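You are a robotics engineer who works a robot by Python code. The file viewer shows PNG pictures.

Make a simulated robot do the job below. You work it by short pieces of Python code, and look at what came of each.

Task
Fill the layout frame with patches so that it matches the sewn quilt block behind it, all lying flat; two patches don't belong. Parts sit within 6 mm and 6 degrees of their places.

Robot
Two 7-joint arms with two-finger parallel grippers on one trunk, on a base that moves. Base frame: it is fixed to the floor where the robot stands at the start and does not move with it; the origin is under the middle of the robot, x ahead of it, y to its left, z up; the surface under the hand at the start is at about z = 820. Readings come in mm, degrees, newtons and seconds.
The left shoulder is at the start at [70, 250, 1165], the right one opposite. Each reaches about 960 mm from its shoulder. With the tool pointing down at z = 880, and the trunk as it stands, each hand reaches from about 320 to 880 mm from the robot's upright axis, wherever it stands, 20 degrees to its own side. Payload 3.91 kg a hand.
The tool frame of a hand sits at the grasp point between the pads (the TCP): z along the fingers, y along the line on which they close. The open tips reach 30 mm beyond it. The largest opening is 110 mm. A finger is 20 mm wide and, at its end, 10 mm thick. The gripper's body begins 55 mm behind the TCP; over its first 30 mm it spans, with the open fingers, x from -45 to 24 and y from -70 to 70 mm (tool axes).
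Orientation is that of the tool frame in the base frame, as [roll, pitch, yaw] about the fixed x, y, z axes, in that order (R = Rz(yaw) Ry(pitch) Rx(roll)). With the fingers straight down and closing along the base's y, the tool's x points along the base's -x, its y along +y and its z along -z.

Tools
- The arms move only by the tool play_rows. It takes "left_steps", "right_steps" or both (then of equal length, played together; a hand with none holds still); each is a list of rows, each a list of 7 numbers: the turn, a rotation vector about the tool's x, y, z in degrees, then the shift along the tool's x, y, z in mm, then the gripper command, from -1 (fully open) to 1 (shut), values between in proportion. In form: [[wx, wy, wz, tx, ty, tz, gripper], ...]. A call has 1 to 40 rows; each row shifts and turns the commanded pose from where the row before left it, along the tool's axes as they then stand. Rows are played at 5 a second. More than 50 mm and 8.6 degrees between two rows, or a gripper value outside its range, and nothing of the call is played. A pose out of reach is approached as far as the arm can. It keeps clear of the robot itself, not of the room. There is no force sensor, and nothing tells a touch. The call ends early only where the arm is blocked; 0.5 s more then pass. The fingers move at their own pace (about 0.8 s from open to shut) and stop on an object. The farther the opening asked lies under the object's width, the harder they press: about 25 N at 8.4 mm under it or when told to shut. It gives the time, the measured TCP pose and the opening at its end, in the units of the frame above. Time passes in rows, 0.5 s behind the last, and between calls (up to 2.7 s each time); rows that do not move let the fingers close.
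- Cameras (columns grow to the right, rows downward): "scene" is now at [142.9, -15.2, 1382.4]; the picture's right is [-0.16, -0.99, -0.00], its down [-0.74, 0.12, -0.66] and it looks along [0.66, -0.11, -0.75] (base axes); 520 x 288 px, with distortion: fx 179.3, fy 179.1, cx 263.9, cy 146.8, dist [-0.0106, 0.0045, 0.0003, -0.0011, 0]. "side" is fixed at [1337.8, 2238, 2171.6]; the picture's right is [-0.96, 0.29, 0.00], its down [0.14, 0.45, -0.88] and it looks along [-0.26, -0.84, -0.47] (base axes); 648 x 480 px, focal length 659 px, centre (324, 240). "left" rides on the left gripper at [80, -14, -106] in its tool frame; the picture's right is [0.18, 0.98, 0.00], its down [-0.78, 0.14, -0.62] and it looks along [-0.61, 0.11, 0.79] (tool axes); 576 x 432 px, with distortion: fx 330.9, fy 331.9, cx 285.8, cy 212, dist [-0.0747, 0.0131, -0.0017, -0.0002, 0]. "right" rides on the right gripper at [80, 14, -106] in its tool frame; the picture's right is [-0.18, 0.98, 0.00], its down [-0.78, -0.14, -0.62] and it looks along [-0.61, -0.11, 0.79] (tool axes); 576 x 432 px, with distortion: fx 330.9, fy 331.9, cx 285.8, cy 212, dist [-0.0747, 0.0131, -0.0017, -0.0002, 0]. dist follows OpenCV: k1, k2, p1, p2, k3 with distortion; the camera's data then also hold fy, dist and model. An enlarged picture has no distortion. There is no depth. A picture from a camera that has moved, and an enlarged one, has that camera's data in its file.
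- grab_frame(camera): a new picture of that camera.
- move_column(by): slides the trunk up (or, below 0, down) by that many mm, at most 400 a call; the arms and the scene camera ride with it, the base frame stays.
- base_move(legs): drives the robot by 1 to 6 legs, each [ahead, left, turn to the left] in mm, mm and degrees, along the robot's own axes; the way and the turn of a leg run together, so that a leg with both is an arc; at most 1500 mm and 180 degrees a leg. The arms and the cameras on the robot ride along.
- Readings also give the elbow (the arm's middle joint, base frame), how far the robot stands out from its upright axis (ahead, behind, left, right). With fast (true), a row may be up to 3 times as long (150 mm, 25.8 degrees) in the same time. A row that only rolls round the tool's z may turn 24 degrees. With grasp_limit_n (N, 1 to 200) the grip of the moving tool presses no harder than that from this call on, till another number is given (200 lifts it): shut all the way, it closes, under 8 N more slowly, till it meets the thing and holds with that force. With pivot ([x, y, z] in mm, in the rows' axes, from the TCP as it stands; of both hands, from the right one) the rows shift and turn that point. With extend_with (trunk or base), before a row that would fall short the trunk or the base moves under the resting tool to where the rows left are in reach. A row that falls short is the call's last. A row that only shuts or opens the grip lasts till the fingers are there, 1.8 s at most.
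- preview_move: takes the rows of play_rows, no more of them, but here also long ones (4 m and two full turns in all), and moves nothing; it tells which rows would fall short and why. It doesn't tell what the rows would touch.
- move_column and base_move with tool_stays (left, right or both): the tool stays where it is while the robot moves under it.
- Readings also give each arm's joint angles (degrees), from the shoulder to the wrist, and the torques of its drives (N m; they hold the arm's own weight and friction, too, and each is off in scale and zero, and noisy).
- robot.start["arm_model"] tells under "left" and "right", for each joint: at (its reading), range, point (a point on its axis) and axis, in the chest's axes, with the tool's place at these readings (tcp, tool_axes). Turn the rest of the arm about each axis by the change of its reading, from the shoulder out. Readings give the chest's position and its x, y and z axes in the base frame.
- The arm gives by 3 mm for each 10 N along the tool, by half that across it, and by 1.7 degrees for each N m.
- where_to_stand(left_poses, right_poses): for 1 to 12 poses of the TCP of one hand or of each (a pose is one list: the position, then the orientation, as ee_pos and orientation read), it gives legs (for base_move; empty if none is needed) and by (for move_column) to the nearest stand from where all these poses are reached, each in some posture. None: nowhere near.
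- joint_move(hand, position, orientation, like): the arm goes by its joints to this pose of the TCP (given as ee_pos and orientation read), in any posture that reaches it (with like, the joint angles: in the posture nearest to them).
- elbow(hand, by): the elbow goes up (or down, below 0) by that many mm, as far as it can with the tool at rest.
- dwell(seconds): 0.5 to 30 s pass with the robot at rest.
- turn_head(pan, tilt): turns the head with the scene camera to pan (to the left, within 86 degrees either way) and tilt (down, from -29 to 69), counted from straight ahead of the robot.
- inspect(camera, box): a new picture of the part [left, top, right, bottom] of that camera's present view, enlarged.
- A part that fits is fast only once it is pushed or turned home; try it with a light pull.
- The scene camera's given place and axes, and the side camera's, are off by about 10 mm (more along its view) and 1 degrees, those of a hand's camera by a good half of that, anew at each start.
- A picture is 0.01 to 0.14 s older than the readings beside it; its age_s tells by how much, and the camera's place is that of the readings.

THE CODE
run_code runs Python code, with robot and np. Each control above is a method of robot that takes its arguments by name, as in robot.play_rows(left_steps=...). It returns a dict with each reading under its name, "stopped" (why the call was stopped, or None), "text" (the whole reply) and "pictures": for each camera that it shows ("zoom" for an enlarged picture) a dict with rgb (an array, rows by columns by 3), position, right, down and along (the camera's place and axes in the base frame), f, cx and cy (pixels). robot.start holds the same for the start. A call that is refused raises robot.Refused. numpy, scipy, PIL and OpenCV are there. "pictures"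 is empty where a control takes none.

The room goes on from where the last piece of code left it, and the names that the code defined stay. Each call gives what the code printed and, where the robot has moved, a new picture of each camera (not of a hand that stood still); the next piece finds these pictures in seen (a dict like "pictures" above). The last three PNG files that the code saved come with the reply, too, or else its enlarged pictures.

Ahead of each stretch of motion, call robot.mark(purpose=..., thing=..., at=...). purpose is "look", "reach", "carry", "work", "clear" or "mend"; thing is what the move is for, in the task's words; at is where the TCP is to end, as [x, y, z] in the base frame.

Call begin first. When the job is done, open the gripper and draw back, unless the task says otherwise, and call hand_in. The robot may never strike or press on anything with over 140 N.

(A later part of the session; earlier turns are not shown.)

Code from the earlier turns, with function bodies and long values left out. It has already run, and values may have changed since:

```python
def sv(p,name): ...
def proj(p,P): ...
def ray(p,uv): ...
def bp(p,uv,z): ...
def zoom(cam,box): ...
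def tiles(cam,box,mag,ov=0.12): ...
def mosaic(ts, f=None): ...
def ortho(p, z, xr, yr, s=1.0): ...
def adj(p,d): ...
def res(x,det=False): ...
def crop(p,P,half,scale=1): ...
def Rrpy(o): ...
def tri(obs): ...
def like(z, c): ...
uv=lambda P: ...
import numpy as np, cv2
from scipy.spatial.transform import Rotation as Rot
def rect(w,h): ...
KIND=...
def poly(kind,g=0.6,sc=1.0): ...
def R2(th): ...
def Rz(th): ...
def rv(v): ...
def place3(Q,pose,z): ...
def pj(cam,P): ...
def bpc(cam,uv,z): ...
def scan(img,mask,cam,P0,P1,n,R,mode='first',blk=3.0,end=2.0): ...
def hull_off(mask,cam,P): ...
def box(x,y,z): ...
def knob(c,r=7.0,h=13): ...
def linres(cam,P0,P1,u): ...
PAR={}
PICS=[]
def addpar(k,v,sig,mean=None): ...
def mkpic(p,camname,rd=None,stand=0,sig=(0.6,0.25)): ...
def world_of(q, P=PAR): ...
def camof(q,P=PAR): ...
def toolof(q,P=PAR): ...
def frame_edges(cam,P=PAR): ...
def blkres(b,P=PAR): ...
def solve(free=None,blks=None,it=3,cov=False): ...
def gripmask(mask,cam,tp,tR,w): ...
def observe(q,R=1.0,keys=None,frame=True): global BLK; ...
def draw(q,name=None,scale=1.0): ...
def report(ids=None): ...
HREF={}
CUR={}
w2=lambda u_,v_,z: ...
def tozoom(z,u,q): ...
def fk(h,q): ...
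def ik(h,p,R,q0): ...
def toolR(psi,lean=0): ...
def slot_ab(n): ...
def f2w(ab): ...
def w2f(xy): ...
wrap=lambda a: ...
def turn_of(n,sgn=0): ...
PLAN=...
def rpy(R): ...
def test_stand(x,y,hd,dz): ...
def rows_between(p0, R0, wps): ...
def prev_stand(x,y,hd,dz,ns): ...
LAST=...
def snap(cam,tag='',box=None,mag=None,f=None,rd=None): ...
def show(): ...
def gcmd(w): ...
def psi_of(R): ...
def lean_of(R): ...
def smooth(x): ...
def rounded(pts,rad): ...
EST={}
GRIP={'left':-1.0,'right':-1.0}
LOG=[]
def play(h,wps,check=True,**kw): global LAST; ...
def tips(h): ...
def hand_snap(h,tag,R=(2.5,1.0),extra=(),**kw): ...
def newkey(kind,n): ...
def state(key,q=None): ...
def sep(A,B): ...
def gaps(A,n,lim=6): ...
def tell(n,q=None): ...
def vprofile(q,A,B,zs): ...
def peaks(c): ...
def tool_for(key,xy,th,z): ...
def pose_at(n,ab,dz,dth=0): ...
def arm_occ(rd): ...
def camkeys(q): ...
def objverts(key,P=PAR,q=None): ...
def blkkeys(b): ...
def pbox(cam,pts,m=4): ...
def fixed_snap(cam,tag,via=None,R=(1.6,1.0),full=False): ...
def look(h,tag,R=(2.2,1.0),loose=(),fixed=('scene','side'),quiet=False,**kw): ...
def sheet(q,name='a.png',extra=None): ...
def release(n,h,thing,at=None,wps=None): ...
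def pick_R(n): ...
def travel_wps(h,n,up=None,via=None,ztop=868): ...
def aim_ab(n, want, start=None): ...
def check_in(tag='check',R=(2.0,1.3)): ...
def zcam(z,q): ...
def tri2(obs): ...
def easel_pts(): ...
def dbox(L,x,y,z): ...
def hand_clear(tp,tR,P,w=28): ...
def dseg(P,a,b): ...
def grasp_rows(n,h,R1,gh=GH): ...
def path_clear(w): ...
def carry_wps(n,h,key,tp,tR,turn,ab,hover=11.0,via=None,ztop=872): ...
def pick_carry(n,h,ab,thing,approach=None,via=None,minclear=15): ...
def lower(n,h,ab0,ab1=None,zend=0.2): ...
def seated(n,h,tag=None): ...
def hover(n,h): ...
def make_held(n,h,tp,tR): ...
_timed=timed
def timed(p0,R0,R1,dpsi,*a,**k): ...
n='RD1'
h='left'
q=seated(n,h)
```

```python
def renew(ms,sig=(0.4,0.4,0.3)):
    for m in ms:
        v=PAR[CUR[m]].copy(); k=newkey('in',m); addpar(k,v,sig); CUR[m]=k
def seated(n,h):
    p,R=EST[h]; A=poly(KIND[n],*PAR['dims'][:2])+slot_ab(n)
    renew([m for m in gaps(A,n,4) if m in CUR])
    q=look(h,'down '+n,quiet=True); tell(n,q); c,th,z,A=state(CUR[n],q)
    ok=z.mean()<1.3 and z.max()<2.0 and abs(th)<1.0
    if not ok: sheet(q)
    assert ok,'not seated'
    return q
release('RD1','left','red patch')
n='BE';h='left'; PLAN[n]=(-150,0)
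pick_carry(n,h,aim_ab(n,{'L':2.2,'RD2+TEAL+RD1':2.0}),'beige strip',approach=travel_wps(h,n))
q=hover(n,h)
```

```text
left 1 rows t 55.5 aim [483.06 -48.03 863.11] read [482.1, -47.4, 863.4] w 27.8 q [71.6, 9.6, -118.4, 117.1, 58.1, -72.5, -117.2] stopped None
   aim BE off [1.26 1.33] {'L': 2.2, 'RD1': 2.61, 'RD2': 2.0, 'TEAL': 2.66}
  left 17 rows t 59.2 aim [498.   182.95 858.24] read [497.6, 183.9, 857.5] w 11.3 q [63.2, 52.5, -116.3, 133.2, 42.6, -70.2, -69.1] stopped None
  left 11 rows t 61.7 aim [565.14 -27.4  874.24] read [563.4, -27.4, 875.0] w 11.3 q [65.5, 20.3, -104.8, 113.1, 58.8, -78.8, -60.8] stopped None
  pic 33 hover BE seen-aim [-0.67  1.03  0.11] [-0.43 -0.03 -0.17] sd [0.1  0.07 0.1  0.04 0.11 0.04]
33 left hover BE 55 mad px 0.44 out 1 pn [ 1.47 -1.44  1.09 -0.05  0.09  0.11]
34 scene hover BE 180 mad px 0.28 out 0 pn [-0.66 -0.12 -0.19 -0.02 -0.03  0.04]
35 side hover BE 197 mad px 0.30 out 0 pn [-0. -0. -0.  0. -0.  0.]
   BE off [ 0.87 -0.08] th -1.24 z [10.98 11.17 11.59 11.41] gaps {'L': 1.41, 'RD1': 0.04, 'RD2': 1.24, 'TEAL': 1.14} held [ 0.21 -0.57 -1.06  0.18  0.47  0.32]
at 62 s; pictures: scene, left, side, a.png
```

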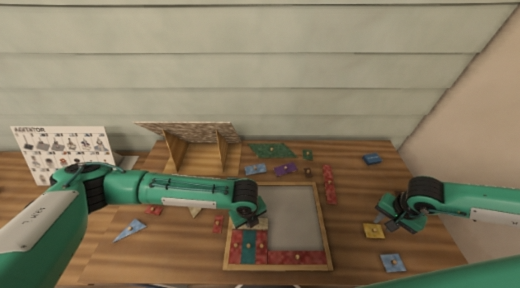

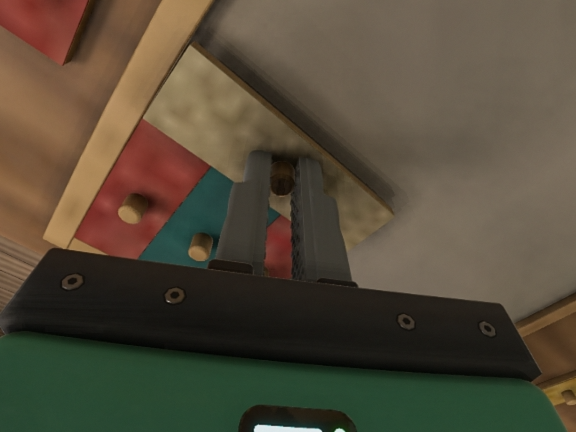

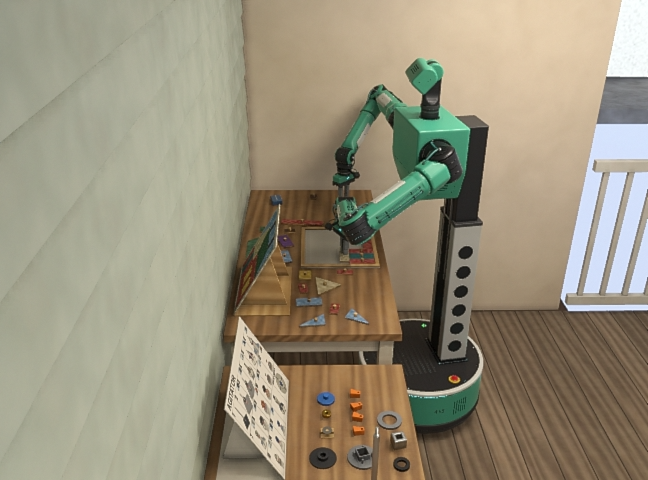

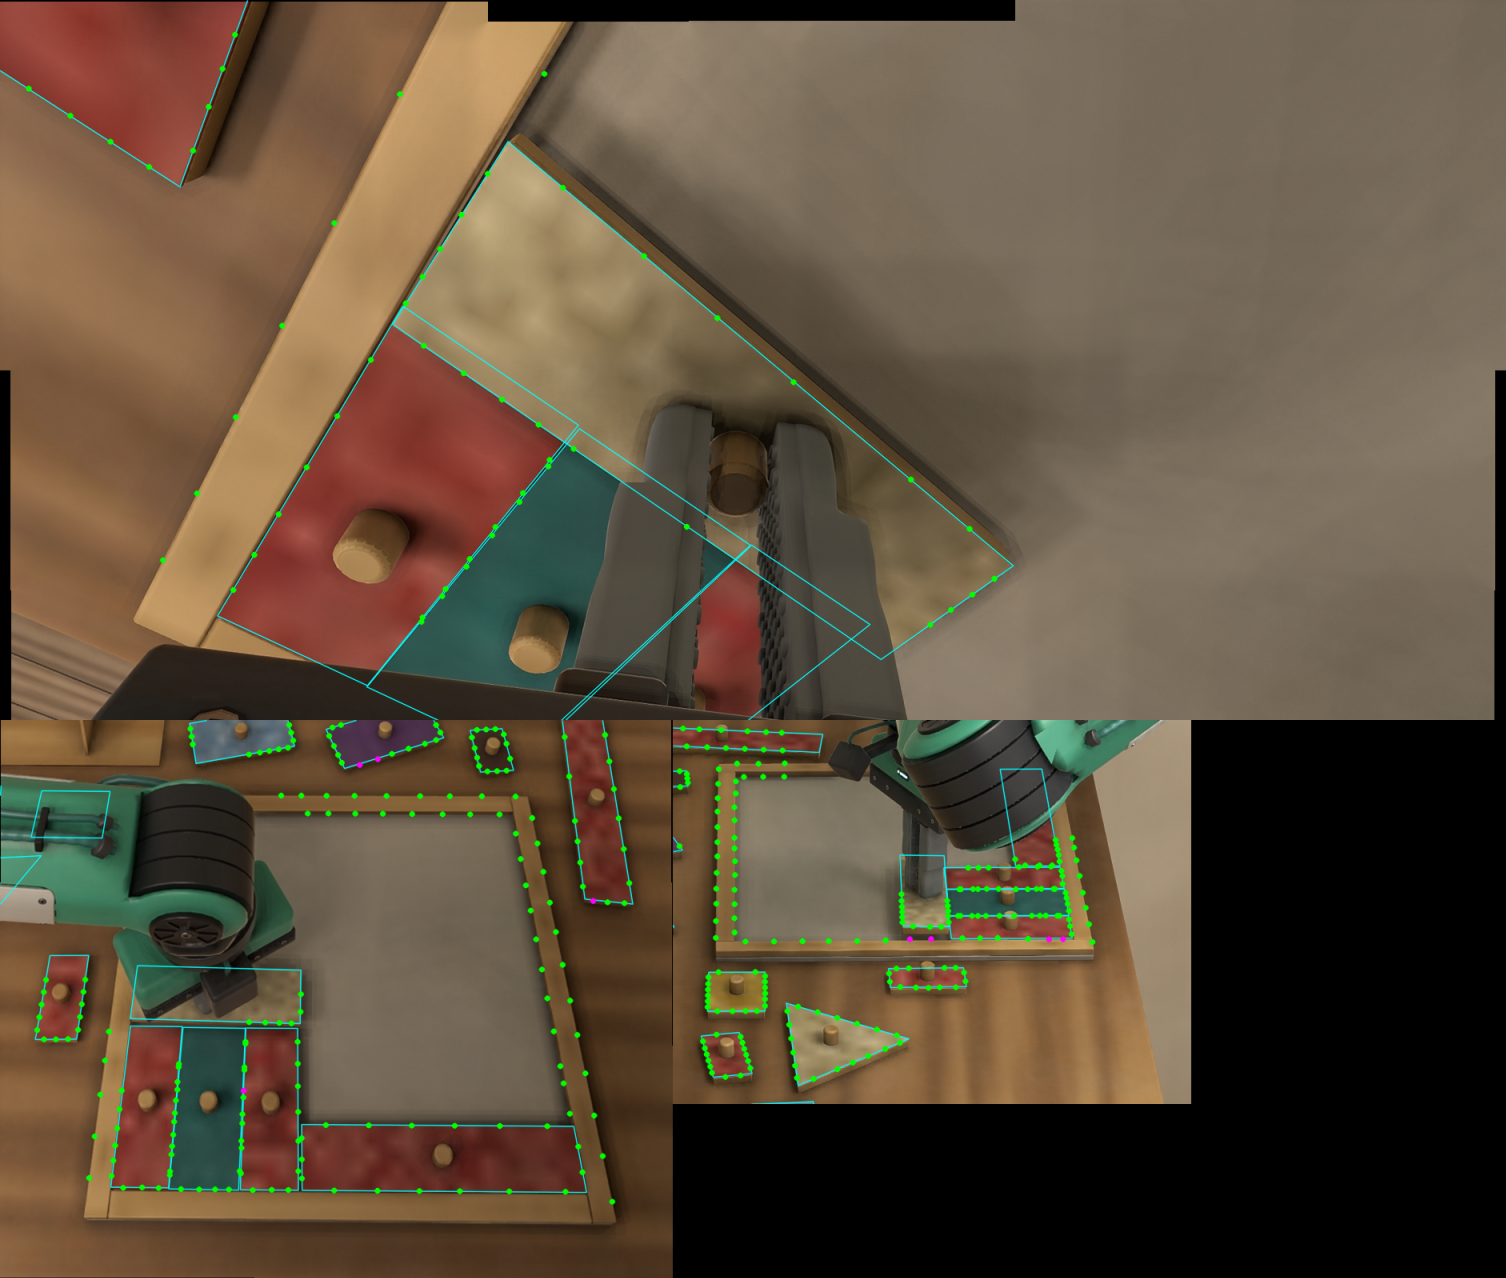

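```python
n='BE';h='left'
lower(n,h,aim_ab(n,{'L':1.7,'RD2+TEAL+RD1':1.8}),aim_ab(n,{'L':-0.3,'RD2+TEAL+RD1':-0.7}))
q=seated(n,h); release(n,h,'beige strip')
n='RS1'; PLAN[n]=(-85,0)
pick_carry(n,h,aim_ab(n,{'RD1':2.2,'RL2':2.0}),'small red patch',approach=travel_wps(h,n))
q=hover(n,h); [tell(m) for m in ('RD2','TEAL','RD1','BE')]
```

```text
aim BE off [0.76 1.14] {'L': 1.7, 'RD1': 2.59, 'RD2': 1.8, 'TEAL': 2.48}
   aim BE off [-1.24 -1.36] {'L': -0.3, 'RD1': 0.09, 'RD2': -0.7, 'TEAL': -0.01}
  left 6 rows t 63.0 aim [564.12 -24.11 863.26] read [563.8, -25.6, 863.0] w 11.3 q [64.4, 20.4, -105.0, 112.0, 58.2, -78.1, -60.2] stopped None
  pic 36 down BE seen-aim [ 0.22 -0.62 -0.14] [ 0.08 -0.21  0.13] sd [0.1  0.1  0.15 0.09 0.11 0.04]
   BE off [-0.78 -0.86] th 0.08 z [ 0.14 -0.16  0.    0.3 ] gaps {'L': 0.14, 'RD1': 0.61, 'RD2': -0.01, 'TEAL': 0.5} held [ 0.21 -0.55 -1.12  0.19  0.52  0.32]
  left 1 rows t 63.6 aim [564.34 -24.73 863.11] read [563.7, -25.9, 863.5] w 28.1 q [64.5, 20.5, -105.0, 112.0, 58.3, -78.1, -60.2] stopped None
   aim RS1 off [0.12 0.56] {'BE': 1.68, 'RD1': 2.2, 'RL2': 2.0}
  left 16 rows t 67.2 aim [599.17  89.65 858.24] read [599.0, 89.5, 859.2] w 10.9 q [55.8, 38.8, -95.4, 116.2, 53.7, -79.1, -11.4] stopped None
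  left 11 rows t 69.7 aim [493.28 -89.42 874.24] read [492.7, -88.7, 876.0] w 10.9 q [52.2, 10.8, -97.3, 111.6, 50.4, -91.3, 8.6] stopped None
  pic 39 hover RS1 seen-aim [0.3  1.63 0.06] [0.26 0.26 0.33] sd [0.07 0.06 0.06 0.06 0.04 0.03]
39 left hover RS1 86 mad px 0.49 out 0 pn [ 1.24 -0.75  1.92 -0.08 -0.04  0.19]
40 scene hover RS1 178 mad px 0.26 out 1 pn [-0.63 -0.16 -0.31 -0.01 -0.03  0.03]
41 side hover RS1 171 mad px 0.28 out 0 pn [-0. -0.  0. -0.  0. -0.]
   RS1 off [0.12 0.33] th -0.01 z [10.97 10.86 10.35 10.46] gaps {'BE': 1.63, 'RD1': 2.2, 'RL2': 1.77} held [ 1.76  0.09 -0.33 -0.39 -0.14  0.01]
   RD2 off [-0.76 -0.02] th -0.21 z [0. 0. 0. 0.] gaps {'L': -0.01, 'N': 0.69, 'BE': 0.12, 'TEAL': 0.27} held 
   TEAL off [-1.15 -0.57] th -0.38 z [0. 0. 0. 0.] gaps {'N': 0.06, 'BE': 0.6, 'RD1': 0.3, 'RD2': 0.27} held 
   RD1 off [-1.28 -0.63] th 0.04 z [0. 0. 0. 0.] gaps {'N': 0.14, 'BE': 0.85, 'TEAL': 0.3, 'RL2': 2.51} held 
   BE off [-0.71 -0.61] th 0.03 z [0. 0. 0. 0.] gaps {'L': 0.22, 'RD1': 0.85, 'RD2': 0.12, 'TEAL': 0.6} held
at 70 s; pictures: scene, left, side, a.png
```

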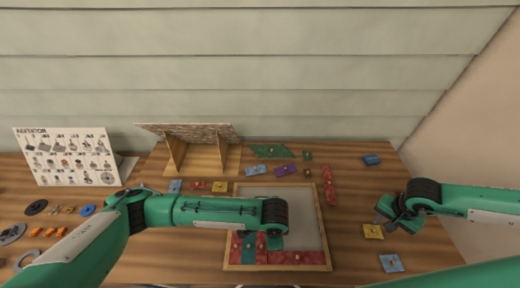

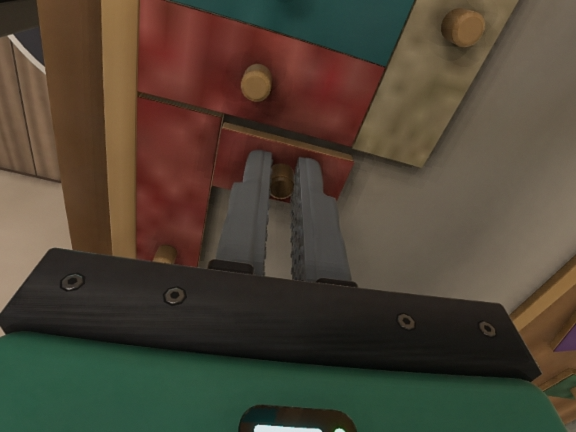

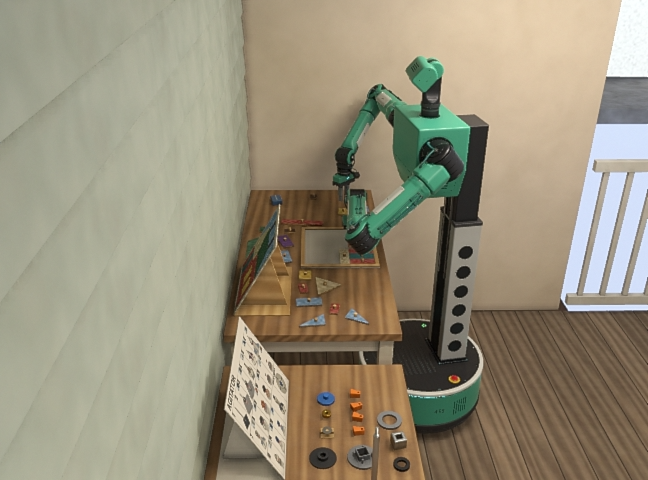

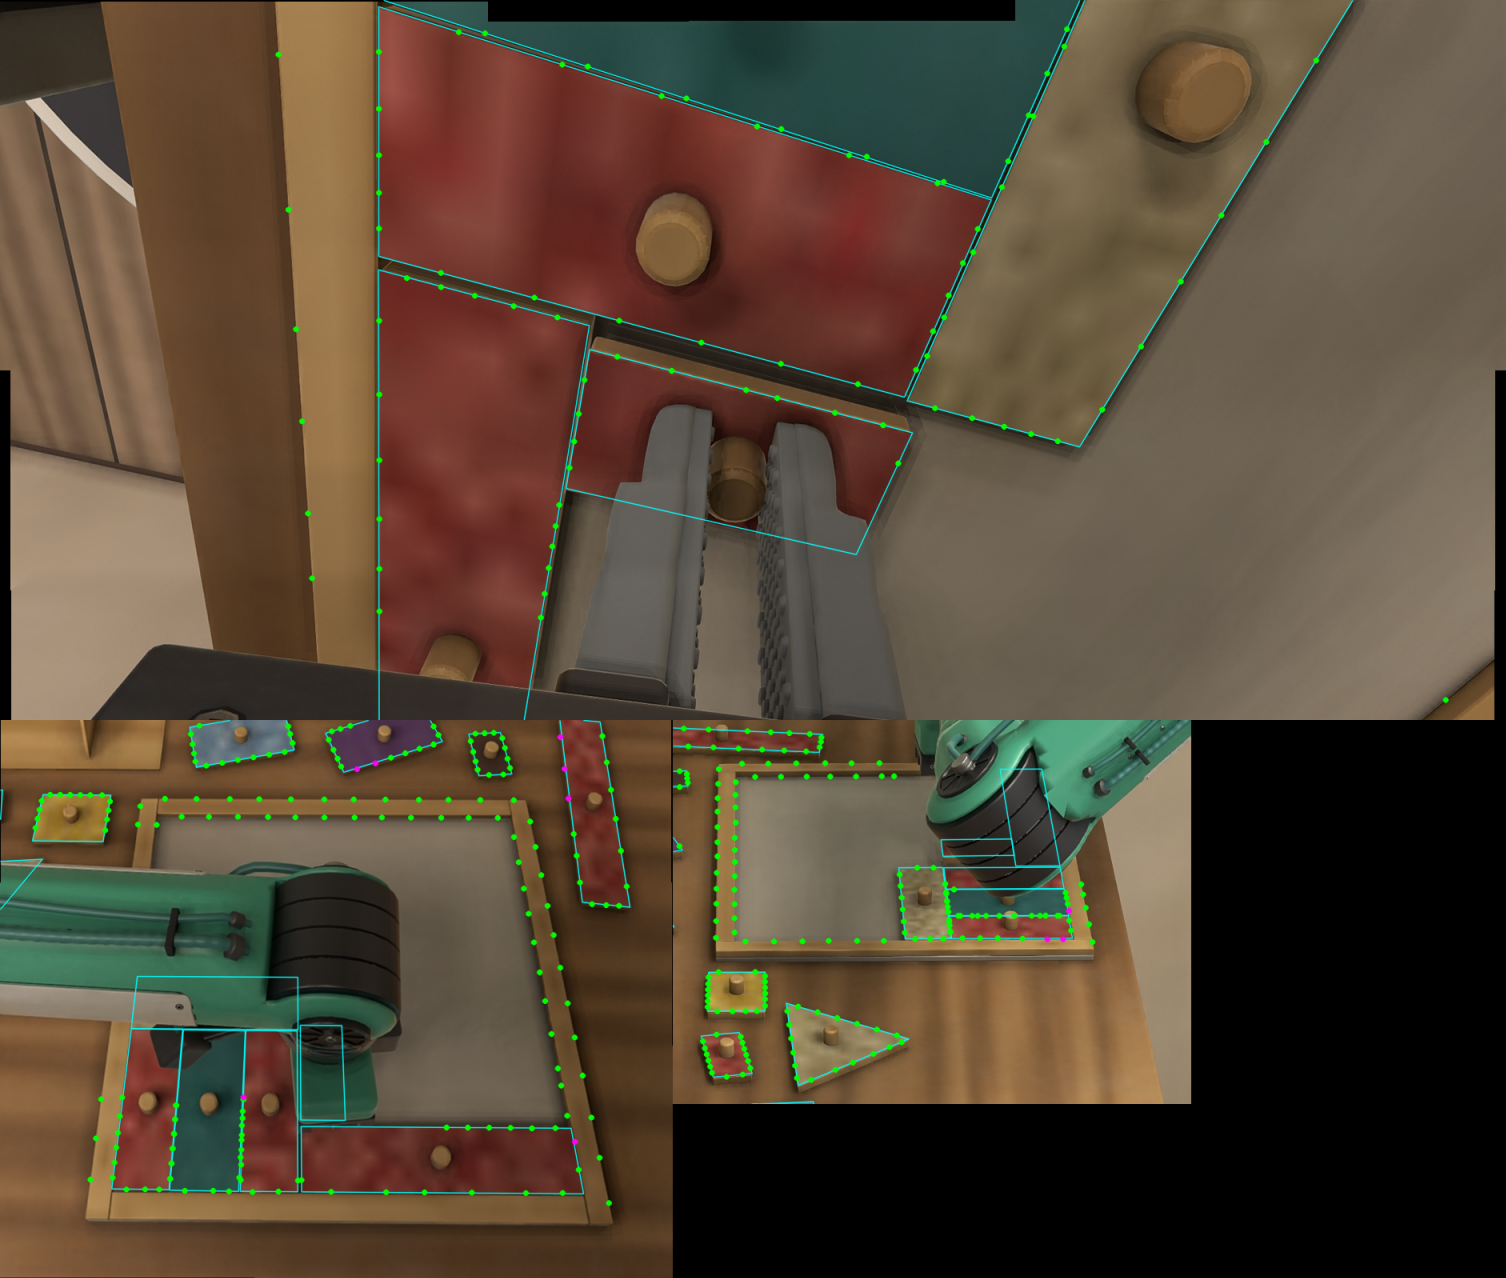

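```python
n='RS1';h='left'
lower(n,h,aim_ab(n,{'RD1':2.0,'RL2':1.6}),aim_ab(n,{'RD1':0.0,'RL2':-0.3}))
q=seated(n,h); release(n,h,'small red patch')
n='Y1'; PLAN[n]=(-85,-90)
pick_carry(n,h,aim_ab(n,{'RS1':2.0,'RL2':2.0}),'yellow patch',approach=travel_wps(h,n))
q=hover(n,h); tell('RS1'); print(uv(np.array(LAST['left_elbow'])))
```

```text
aim RS1 off [-0.08  0.17] {'BE': 1.42, 'RD1': 2.0, 'RL2': 1.6}
   aim RS1 off [-2.08 -1.74] {'BE': 1.97, 'RD1': 0.0, 'RL2': -0.3}
  left 6 rows t 71.1 aim [491.95 -84.93 863.83] read [491.6, -86.0, 864.7] w 10.9 q [51.4, 11.4, -98.2, 111.4, 48.5, -90.0, 8.7] stopped None
  pic 42 down RS1 seen-aim [ 0.04 -0.05  0.37] [-0.38 -0.47  0.12] sd [0.07 0.06 0.08 0.09 0.06 0.03]
   RS1 off [-1.82 -1.33] th 0.14 z [0.25 0.39 0.95 0.81] gaps {'BE': 1.87, 'RD1': 0.22, 'RL2': 0.05} held [ 1.86  0.13 -0.32 -0.37 -0.19  0.01]
  left 1 rows t 72.0 aim [491.99 -84.98 864.2 ] read [491.4, -86.2, 864.4] w 28.0 q [51.5, 11.3, -98.3, 111.3, 48.6, -90.0, 8.3] stopped None
   aim Y1 off [-0.56  0.73] {'RL2': 2.0, 'RS1': 2.0}
  left 19 rows t 76.1 aim [758.25  67.4  858.24] read [759.5, 64.1, 858.7] w 11.0 q [48.9, 27.8, -71.4, 89.6, 54.5, -86.9, 51.5] stopped None
  left 17 rows t 79.8 aim [ 482.98 -127.38  874.24] read [481.0, -129.0, 872.9] w 11.0 q [52.4, 4.6, -98.1, 106.6, 51.5, -91.1, 9.7] stopped None
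  pic 45 hover Y1 seen-aim [-0.57 -0.64 -1.05] [ 0.3   0.65 -0.13] sd [0.07 0.05 0.07 0.06 0.05 0.02]
45 left hover Y1 83 mad px 0.48 out 0 pn [ 0.28 -0.24  1.44 -0.06  0.1   0.19]
46 scene hover Y1 176 mad px 0.32 out 0 pn [-0.41 -0.24 -0.49 -0.01 -0.02  0.03]
47 side hover Y1 174 mad px 0.36 out 0 pn [ 0. -0.  0. -0. -0.  0.]
   Y1 off [-0.76 -0.15] th 1.18 z [11.42 11.29  9.43  9.57] gaps {'RL2': 0.74, 'RS1': 1.14} held [-0.91 -0.11  1.31  0.47 -0.99  0.  ]
   RS1 off [-1.65 -0.94] th 0.14 z [0. 0. 0. 0.] gaps {'BE': 1.43, 'RD1': 0.45, 'RL2': 0.44} held 
[ 516.45  371.92 1069.8 ]
at 80 s; pictures: scene, left, side, a.png
```

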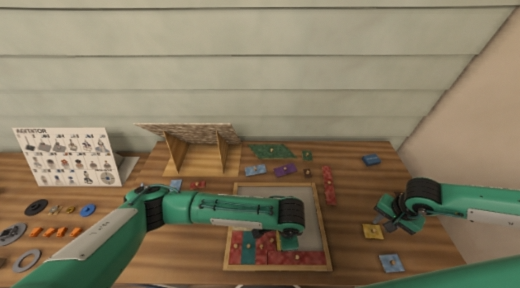

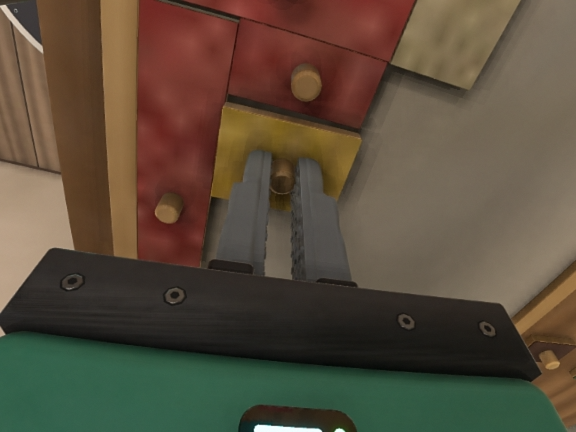

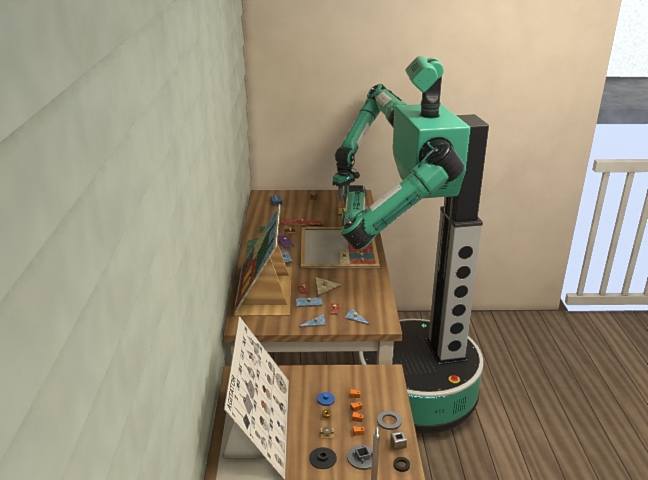

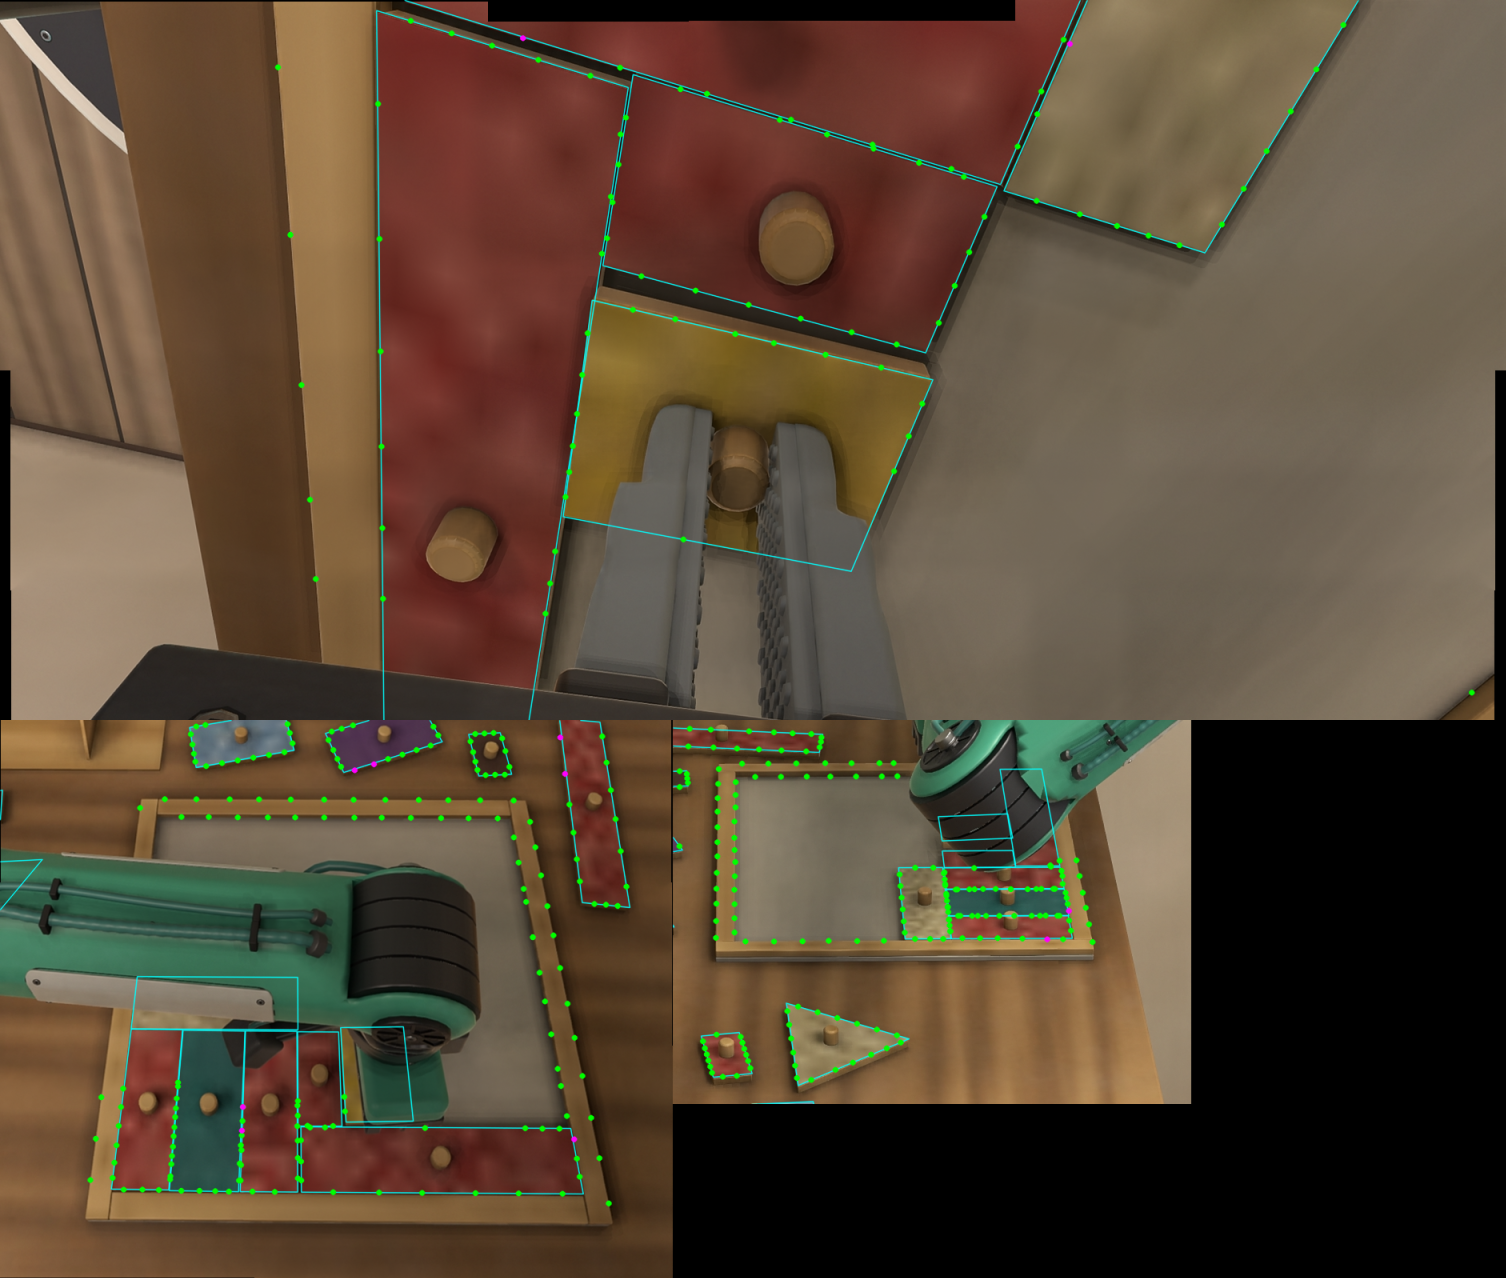

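```python
def integ(h,p,R):
    out=[]
    for hh,rows,r in LOG:
        if hh!=h: continue
        for x in rows: p=p+R@np.array(x[3:6]); R=R@rv(x[:3])
        out.append((p,R,r))
    return out
for h,i in (('left',5),('right',6)):
    for p,R,r in integ(h,*toolof(PICS[i])):
        print(h,r['time_s'],np.array(r[h+'_ee_pos'])-p,np.degrees(Rot.from_matrix(Rrpy(r[h+'_orientation'])@R.T).as_rotvec()))
```

```text
left 24.6 [-0.74 -0.43  1.03] [ 0.02  0.1  -0.13]
left 26.3 [0.58 0.38 0.68] [ 0.15 -0.14  0.1 ]
left 30.8 [-1.06 -1.22  0.25] [-0.06 -0.14 -0.3 ]
left 32.1 [ 0.26 -1.45 -0.33] [-0.15 -0.02 -0.34]
left 32.7 [ 0.06 -0.25 -0.53] [-0.12  0.08 -0.34]
left 36.1 [-1.88 -0.78 -0.58] [ 0.02 -0.06  0.06]
left 39.4 [-0.62  0.2  -0.24] [-0.04  0.07  0.09]
left 40.6 [-1.06 -0.2   0.93] [ 0.02 -0.04 -0.06]
left 41.2 [-1.06  0.1   1.33] [-0.08 -0.01 -0.06]
left 44.4 [-0.13 -0.53  0.96] [ 0.12 -0.05 -0.09]
left 52.7 [-0.21 -0.42  1.26] [ 0.11  0.17 -0.03]
left 54.2 [-0.88 -0.12  0.29] [ 0.17 -0.03 -0.12]
left 55.5 [-0.78  0.38 -0.01] [ 0.3  -0.07 -0.22]
left 59.2 [ 0.19  0.7  -0.09] [-0.07  0.15 -0.1 ]
left 61.7 [-1.5  -0.44  0.38] [-0.12 -0.08 -0.36]
left 63.0 [-0.75 -0.94 -0.53] [-0.08 -0.16 -0.3 ]
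left 63.6 [-0.85 -1.24 -0.03] [ 0.02 -0.13 -0.3 ]
left 67.2 [-0.09 -0.31  0.4 ] [ 0.   -0.05 -0.13]
left 69.7 [-0.99  0.85  1.31] [0.16 0.23 0.1 ]
left 71.1 [-0.49  0.73  0.48] [-0.17 -0.08 -0.01]
left 72.0 [-0.69  0.53  0.18] [-0.07 -0.1  -0.11]
left 76.1 [ 0.39 -0.18  1.46] [ 0.   -0.19 -0.11]
left 79.8 [-1.92  0.12 -1.24] [0.18 0.19 0.05]
right 9.1 [-1.5  -0.68  2.01] [ 0.15  0.23 -0.25]
right 10.7 [-0.42 -0.14  1.55] [ 0.27 -0.1   0.2 ]
right 14.8 [-0.08  1.77 -0.17] [-0.01  0.07  0.13]
right 15.8 [-0.88  0.24  2.09] [-0.13 -0.02 -0.09]
right 16.4 [-0.13  0.2   1.07] [-0.16 -0.05 -0.  ]
right 20.3 [0.02 0.92 1.53] [-0.18  0.03  0.27]
at 80 s; pictures: none, as the robot has not moved
```

```python
CMD={};CMDT={}
for h,i in (('left',5),('right',6)):
    L=integ(h,*toolof(PICS[i])); CMD[h]=L[-1][:2]
    for p,R,r in L: CMDT[(h,r['time_s'])]=(p,R)
def bias(h,show_=False):
    D=[]
    for q in PICS:
        if q['cam']==h and (h,q['rd']['time_s']) in CMDT and not q['tag'].startswith('down'):
            p,R=CMDT[(h,q['rd']['time_s'])]; tp,tR=toolof(q); D.append(np.r_[tp-p,np.degrees(Rot.from_matrix(tR@R.T).as_rotvec())])
    D=np.array(D)
    if show_: print(D)
    return D.sum(0)/(len(D)+0.7)
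print(bias('left',True),bias('right',True))
def to_rows(h,wps):
    dp=EST[h][0]-CMD[h][0]; dr=np.degrees(Rot.from_matrix(EST[h][1]@CMD[h][1].T).as_rotvec()); b=bias(h); out=[]; far=0
    for p,R,g in wps:
        far=max(far,np.linalg.norm((p-EST[h][0])[:2])); f=min(1,max(0,far-15)/60)
        out.append((p-(dp+(b[:3]-dp)*f),rv(dr+(b[3:]-dr)*f).T@R,g))
    return rows_between(*CMD[h],out),out[-1]
def play(h,wps,check=True,**kw):
    global LAST
    rows,end=to_rows(h,wps); A=np.array(rows)
    assert np.linalg.norm(A[:,3:6],axis=1).max()<=50 and np.linalg.norm(A[:,:3],axis=1).max()<=8.6,(np.linalg.norm(A[:,3:6],axis=1).max(),np.linalg.norm(A[:,:3],axis=1).max())
    assert len(rows)<=40,len(rows)
    if check:
        t=robot.preview_move(**{h+'_steps':rows})['text']
        assert 'every row is in reach' in t,t
    r=robot.play_rows(**{h+'_steps':rows},**kw); LAST=r; EST[h]=(wps[-1][0].copy(),wps[-1][1].copy()); GRIP[h]=wps[-1][2]
    CMD[h]=end[:2]; CMDT[(h,r['time_s'])]=end[:2]
    LOG.append((h,rows,{k:v for k,v in r.items() if k!='pictures'}))
    print(' ',h,len(rows),'rows t',r['time_s'],'read-aim',np.array(r[h+'_ee_pos'])-wps[-1][0],'w',r[h+'_grip_width'],'q',np.round(r[h+'_joint angles']).astype(int),'elbow',uv(np.array(r[h+'_elbow'])).round(),'stopped',r['stopped'])
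    assert r['stopped'] is None,r['text']
    return r
n='Y1';h='left'
lower(n,h,aim_ab(n,{'RS1':1.8,'RL2':1.7}),aim_ab(n,{'RS1':0.1,'RL2':-0.3}))
q=seated(n,h); release(n,h,'yellow patch')
n='RS2'; PLAN[n]=(-85,-90)
pick_carry(n,h,aim_ab(n,{'Y1':2.0,'RL2':2.0}),'small red patch',approach=travel_wps(h,n))
q=hover(n,h); tell('Y1')
```

```text
[[-0.53  1.    0.6   0.15  0.21 -0.  ]
 [-1.88  0.64 -0.2  -0.04 -0.13 -0.03]
 [-0.71  0.75 -0.16 -0.11 -0.02  0.18]
 [ 0.11  0.65 -0.44  0.08  0.27 -0.02]
 [-0.43  0.59 -0.27 -0.19  0.08 -0.28]
 [-0.11  1.77 -0.39  0.15  0.12  0.18]
 [-0.51  1.1  -0.95  0.07  0.3   0.17]]
[[-0.03  0.23  1.21  0.1   0.23 -0.17]
 [-0.23  1.59  1.33  0.08  0.11 -0.  ]
 [-0.11  1.27  1.34 -0.23  0.11 -0.17]]
[-0.53  0.84 -0.24  0.02  0.11  0.03] [-0.1   0.84  1.05 -0.01  0.12 -0.09]
   aim Y1 off [-0.59  0.43] {'RL2': 1.7, 'RS1': 1.8}
   aim Y1 off [-2.28 -1.57] {'RL2': -0.3, 'RS1': 0.1}
  left 6 rows t 81.1 read-aim [-0.45 -0.65  1.13] w 11.0 q [  52    5 -100  107   49  -90    9] elbow [ 515.  376. 1069.] stopped None
  pic 48 down Y1 seen-aim [0.26 0.08 0.99] [ 0.09 -0.52 -0.2 ] sd [0.07 0.04 0.08 0.07 0.05 0.03]
   Y1 off [-2.51 -1.06] th -0.07 z [0.47 0.55 1.61 1.54] gaps {'RL2': 0.26, 'RS1': 0.09} held [-0.86 -0.1   1.44  0.32 -0.49 -0.3 ]
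  left 1 rows t 81.7 read-aim [-0.62 -0.43 -0.26] w 28.0 q [  52    5 -100  107   49  -90    9] elbow [ 512.  378. 1068.] stopped None
   aim RS2 off [-1.27  0.72] {'RL2': 2.0, 'Y1': 2.0}
  left 21 rows t 86.2 read-aim [ 0.62 -0.4  -0.64] w 11.0 q [ 49  37 -69  88  58 -83  52] elbow [ 418.  572. 1101.] stopped None
  left 19 rows t 90.3 read-aim [-0.53 -0.34 -0.44] w 11.0 q [ 53  -1 -99 102  52 -91  11] elbow [ 522.  338. 1069.] stopped None
  pic 51 hover RS2 seen-aim [-0.09 -0.22 -0.13] [-0.09  0.03  0.02] sd [0.09 0.06 0.08 0.07 0.06 0.04]
51 left hover RS2 65 mad px 0.26 out 0 pn [ 0.04 -1.19  2.27 -0.02  0.04  0.11]
52 scene hover RS2 164 mad px 0.33 out 0 pn [-0.28 -0.2  -0.28 -0.01 -0.01  0.03]
53 side hover RS2 186 mad px 0.39 out 0 pn [ 0. -0. -0.  0. -0.  0.]
   RS2 off [-1.78  0.48] th -0.04 z [10.69 10.84 11.51 11.36] gaps {'RL2': 1.76, 'Y1': 1.21} held [-0.79 -0.21 -0.07  0.23  0.61 -0.19]
   Y1 off [-2.23 -1.04] th 0.05 z [0. 0. 0. 0.] gaps {'RL2': 0.35, 'RS1': 0.32} held
at 90 s; pictures: scene, left, side, a.png
```

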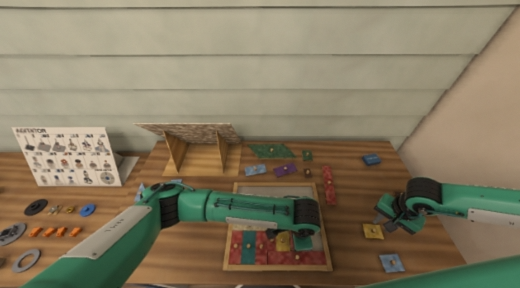

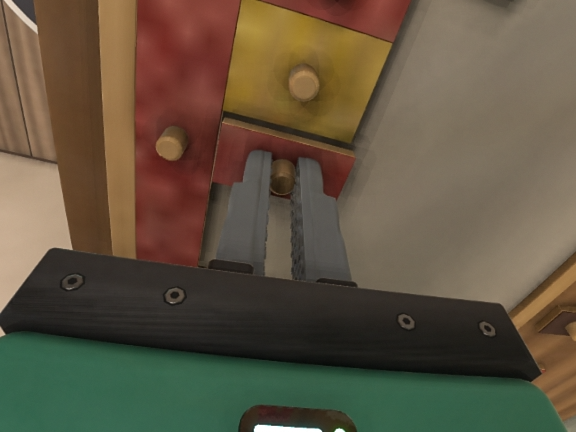

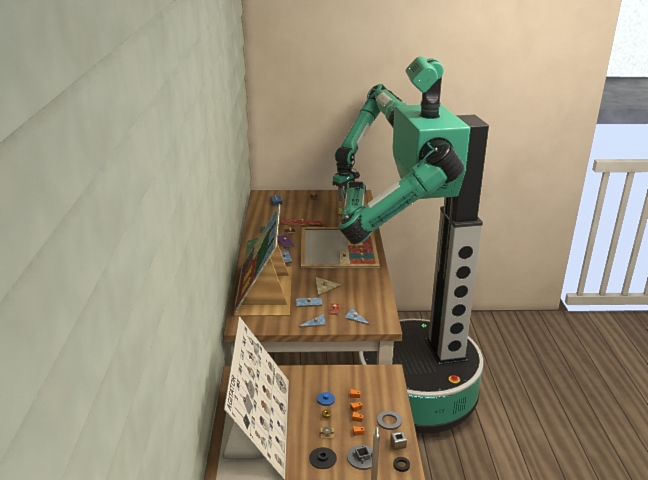

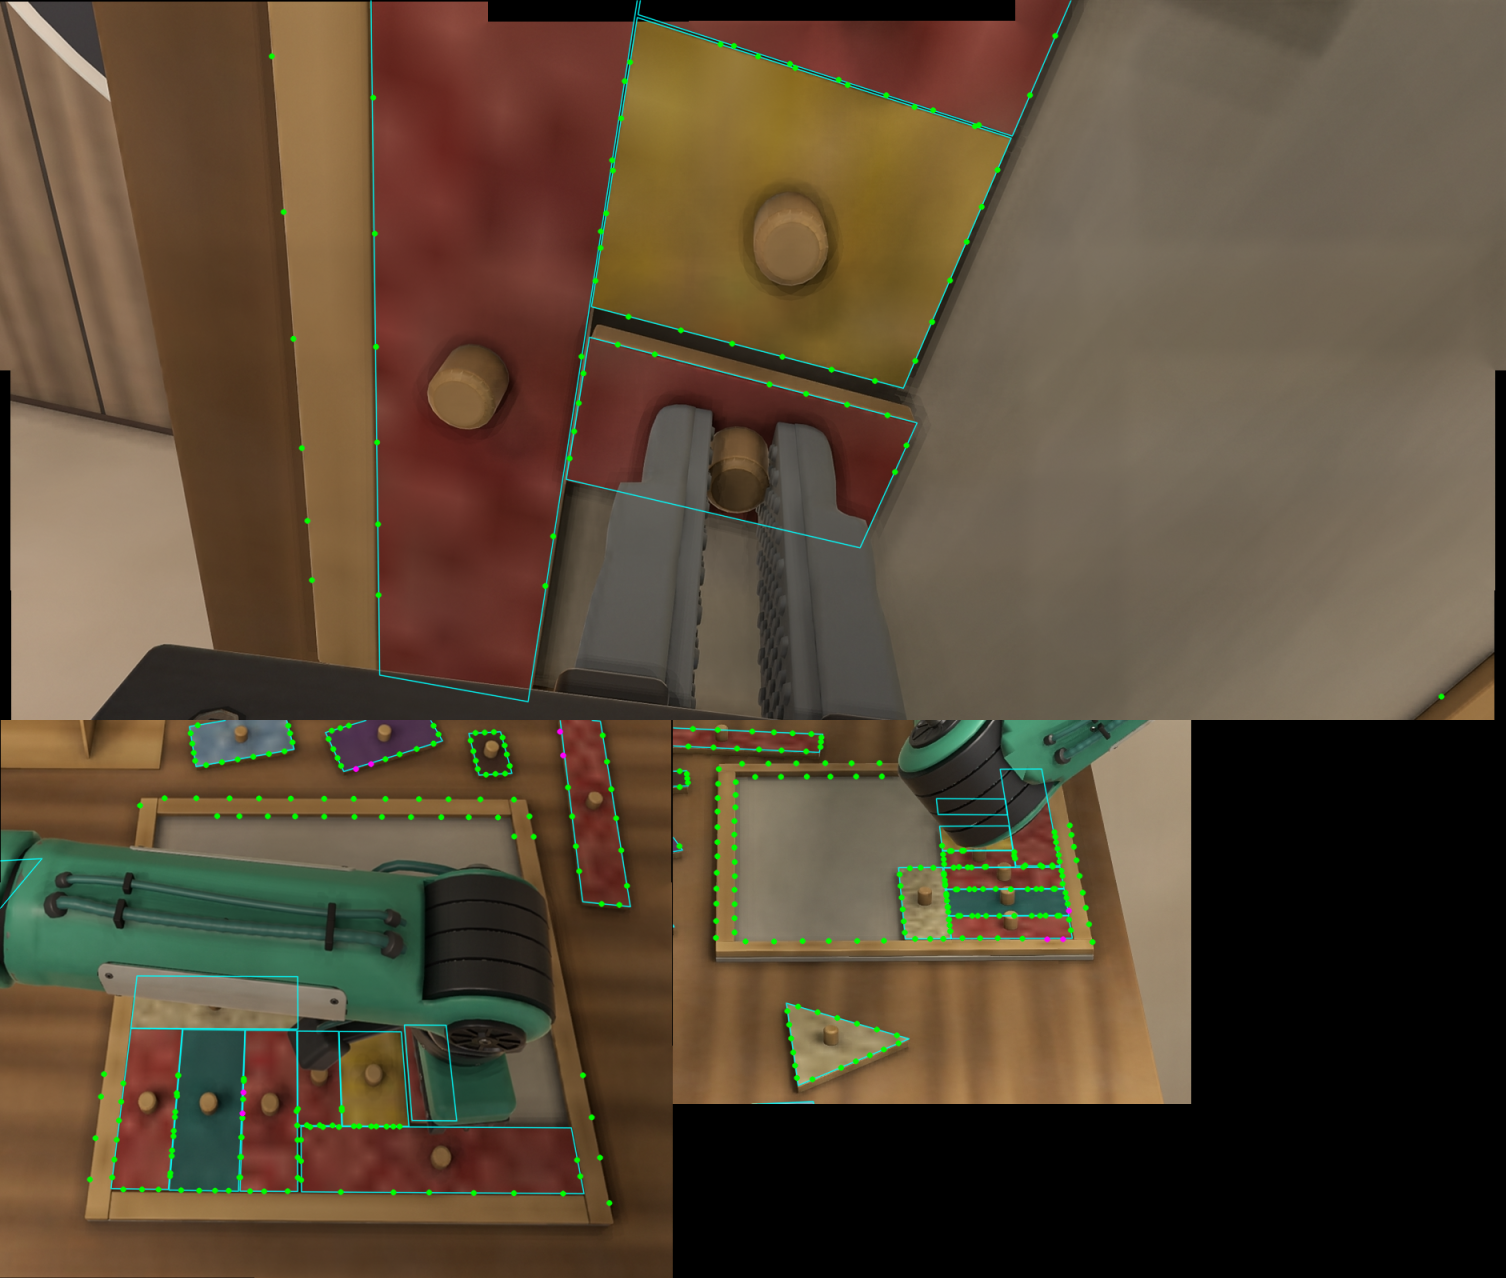

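```python
lower.__defaults__=(None,-0.05)
n='RS2';h='left'
lower(n,h,aim_ab(n,{'Y1':1.8,'RL2':1.7}),aim_ab(n,{'Y1':0.4,'RL2':-0.3}))
q=seated(n,h); release(n,h,'small red patch')
n='RS3'; PLAN[n]=(-75,-90)
pick_carry(n,h,aim_ab(n,{'R':2.0,'RL2':2.0}),'small red patch',approach=travel_wps(h,n))
q=hover(n,h); tell('RS2')
```

```text
aim RS2 off [-1.21  0.41] {'RL2': 1.7, 'Y1': 1.8}
   aim RS2 off [-2.61 -1.6 ] {'RL2': -0.3, 'Y1': 0.4}
  left 6 rows t 91.6 read-aim [-0.34 -0.43 -0.16] w 11.0 q [ 52  -1 -99 101  51 -90  11] elbow [ 519.  336. 1065.] stopped None
  pic 54 down RS2 seen-aim [ 0.88 -0.03  0.23] [ 0.19 -0.19 -0.07] sd [0.1  0.06 0.11 0.11 0.08 0.05]
   RS2 off [-2.85 -0.59] th -0.33 z [ 0.58  0.38 -0.11  0.09] gaps {'RL2': 0.61, 'Y1': -0.14} held [-0.7  -0.14 -0.33  0.29  0.03 -0.05]
  left 1 rows t 92.2 read-aim [-3.02 -0.4   0.22] w 27.6 q [ 52  -1 -99 101  51 -90  11] elbow [ 519.  334. 1062.] stopped None
   aim RS3 off [-1.06  0.9 ] {'R': 2.0, 'RL2': 2.0}
  left 21 rows t 96.8 read-aim [ 1.06 -0.61 -0.74] w 11.1 q [ 45  62 -73 102  64 -71  38] elbow [ 299.  673. 1177.] stopped None
  left 20 rows t 101.2 read-aim [-0.77  1.37 -1.24] w 11.1 q [ 51 -12 -98  90  52 -91  20] elbow [ 518.  257. 1070.] stopped None
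  pic 57 hover RS3 seen-aim [ 0.34  0.94 -0.48] [-0.11 -0.13 -0.13] sd [0.07 0.14 0.1  0.1  0.05 0.03]
57 left hover RS3 57 mad px 0.21 out 2 pn [ 1.21 -1.42  0.96  0.06  0.01  0.  ]
58 scene hover RS3 166 mad px 0.36 out 2 pn [-0.03 -0.3  -0.18 -0.02  0.01  0.03]
59 side hover RS3 219 mad px 0.35 out 0 pn [ 0. -0. -0. -0. -0.  0.]
   RS3 off [-2.43  0.9 ] th 0.00 z [10.78 10.93 11.11 10.96] gaps {'R': 3.37, 'RL2': 2.16} held [-0.41 -0.16  0.13  0.43  0.01 -0.2 ]
   RS2 off [-3.04  1.14] th -0.27 z [0. 0. 0. 0.] gaps {'RL2': 2.42, 'Y1': -0.26} held
at 101 s; pictures: scene, left, side, a.png
```

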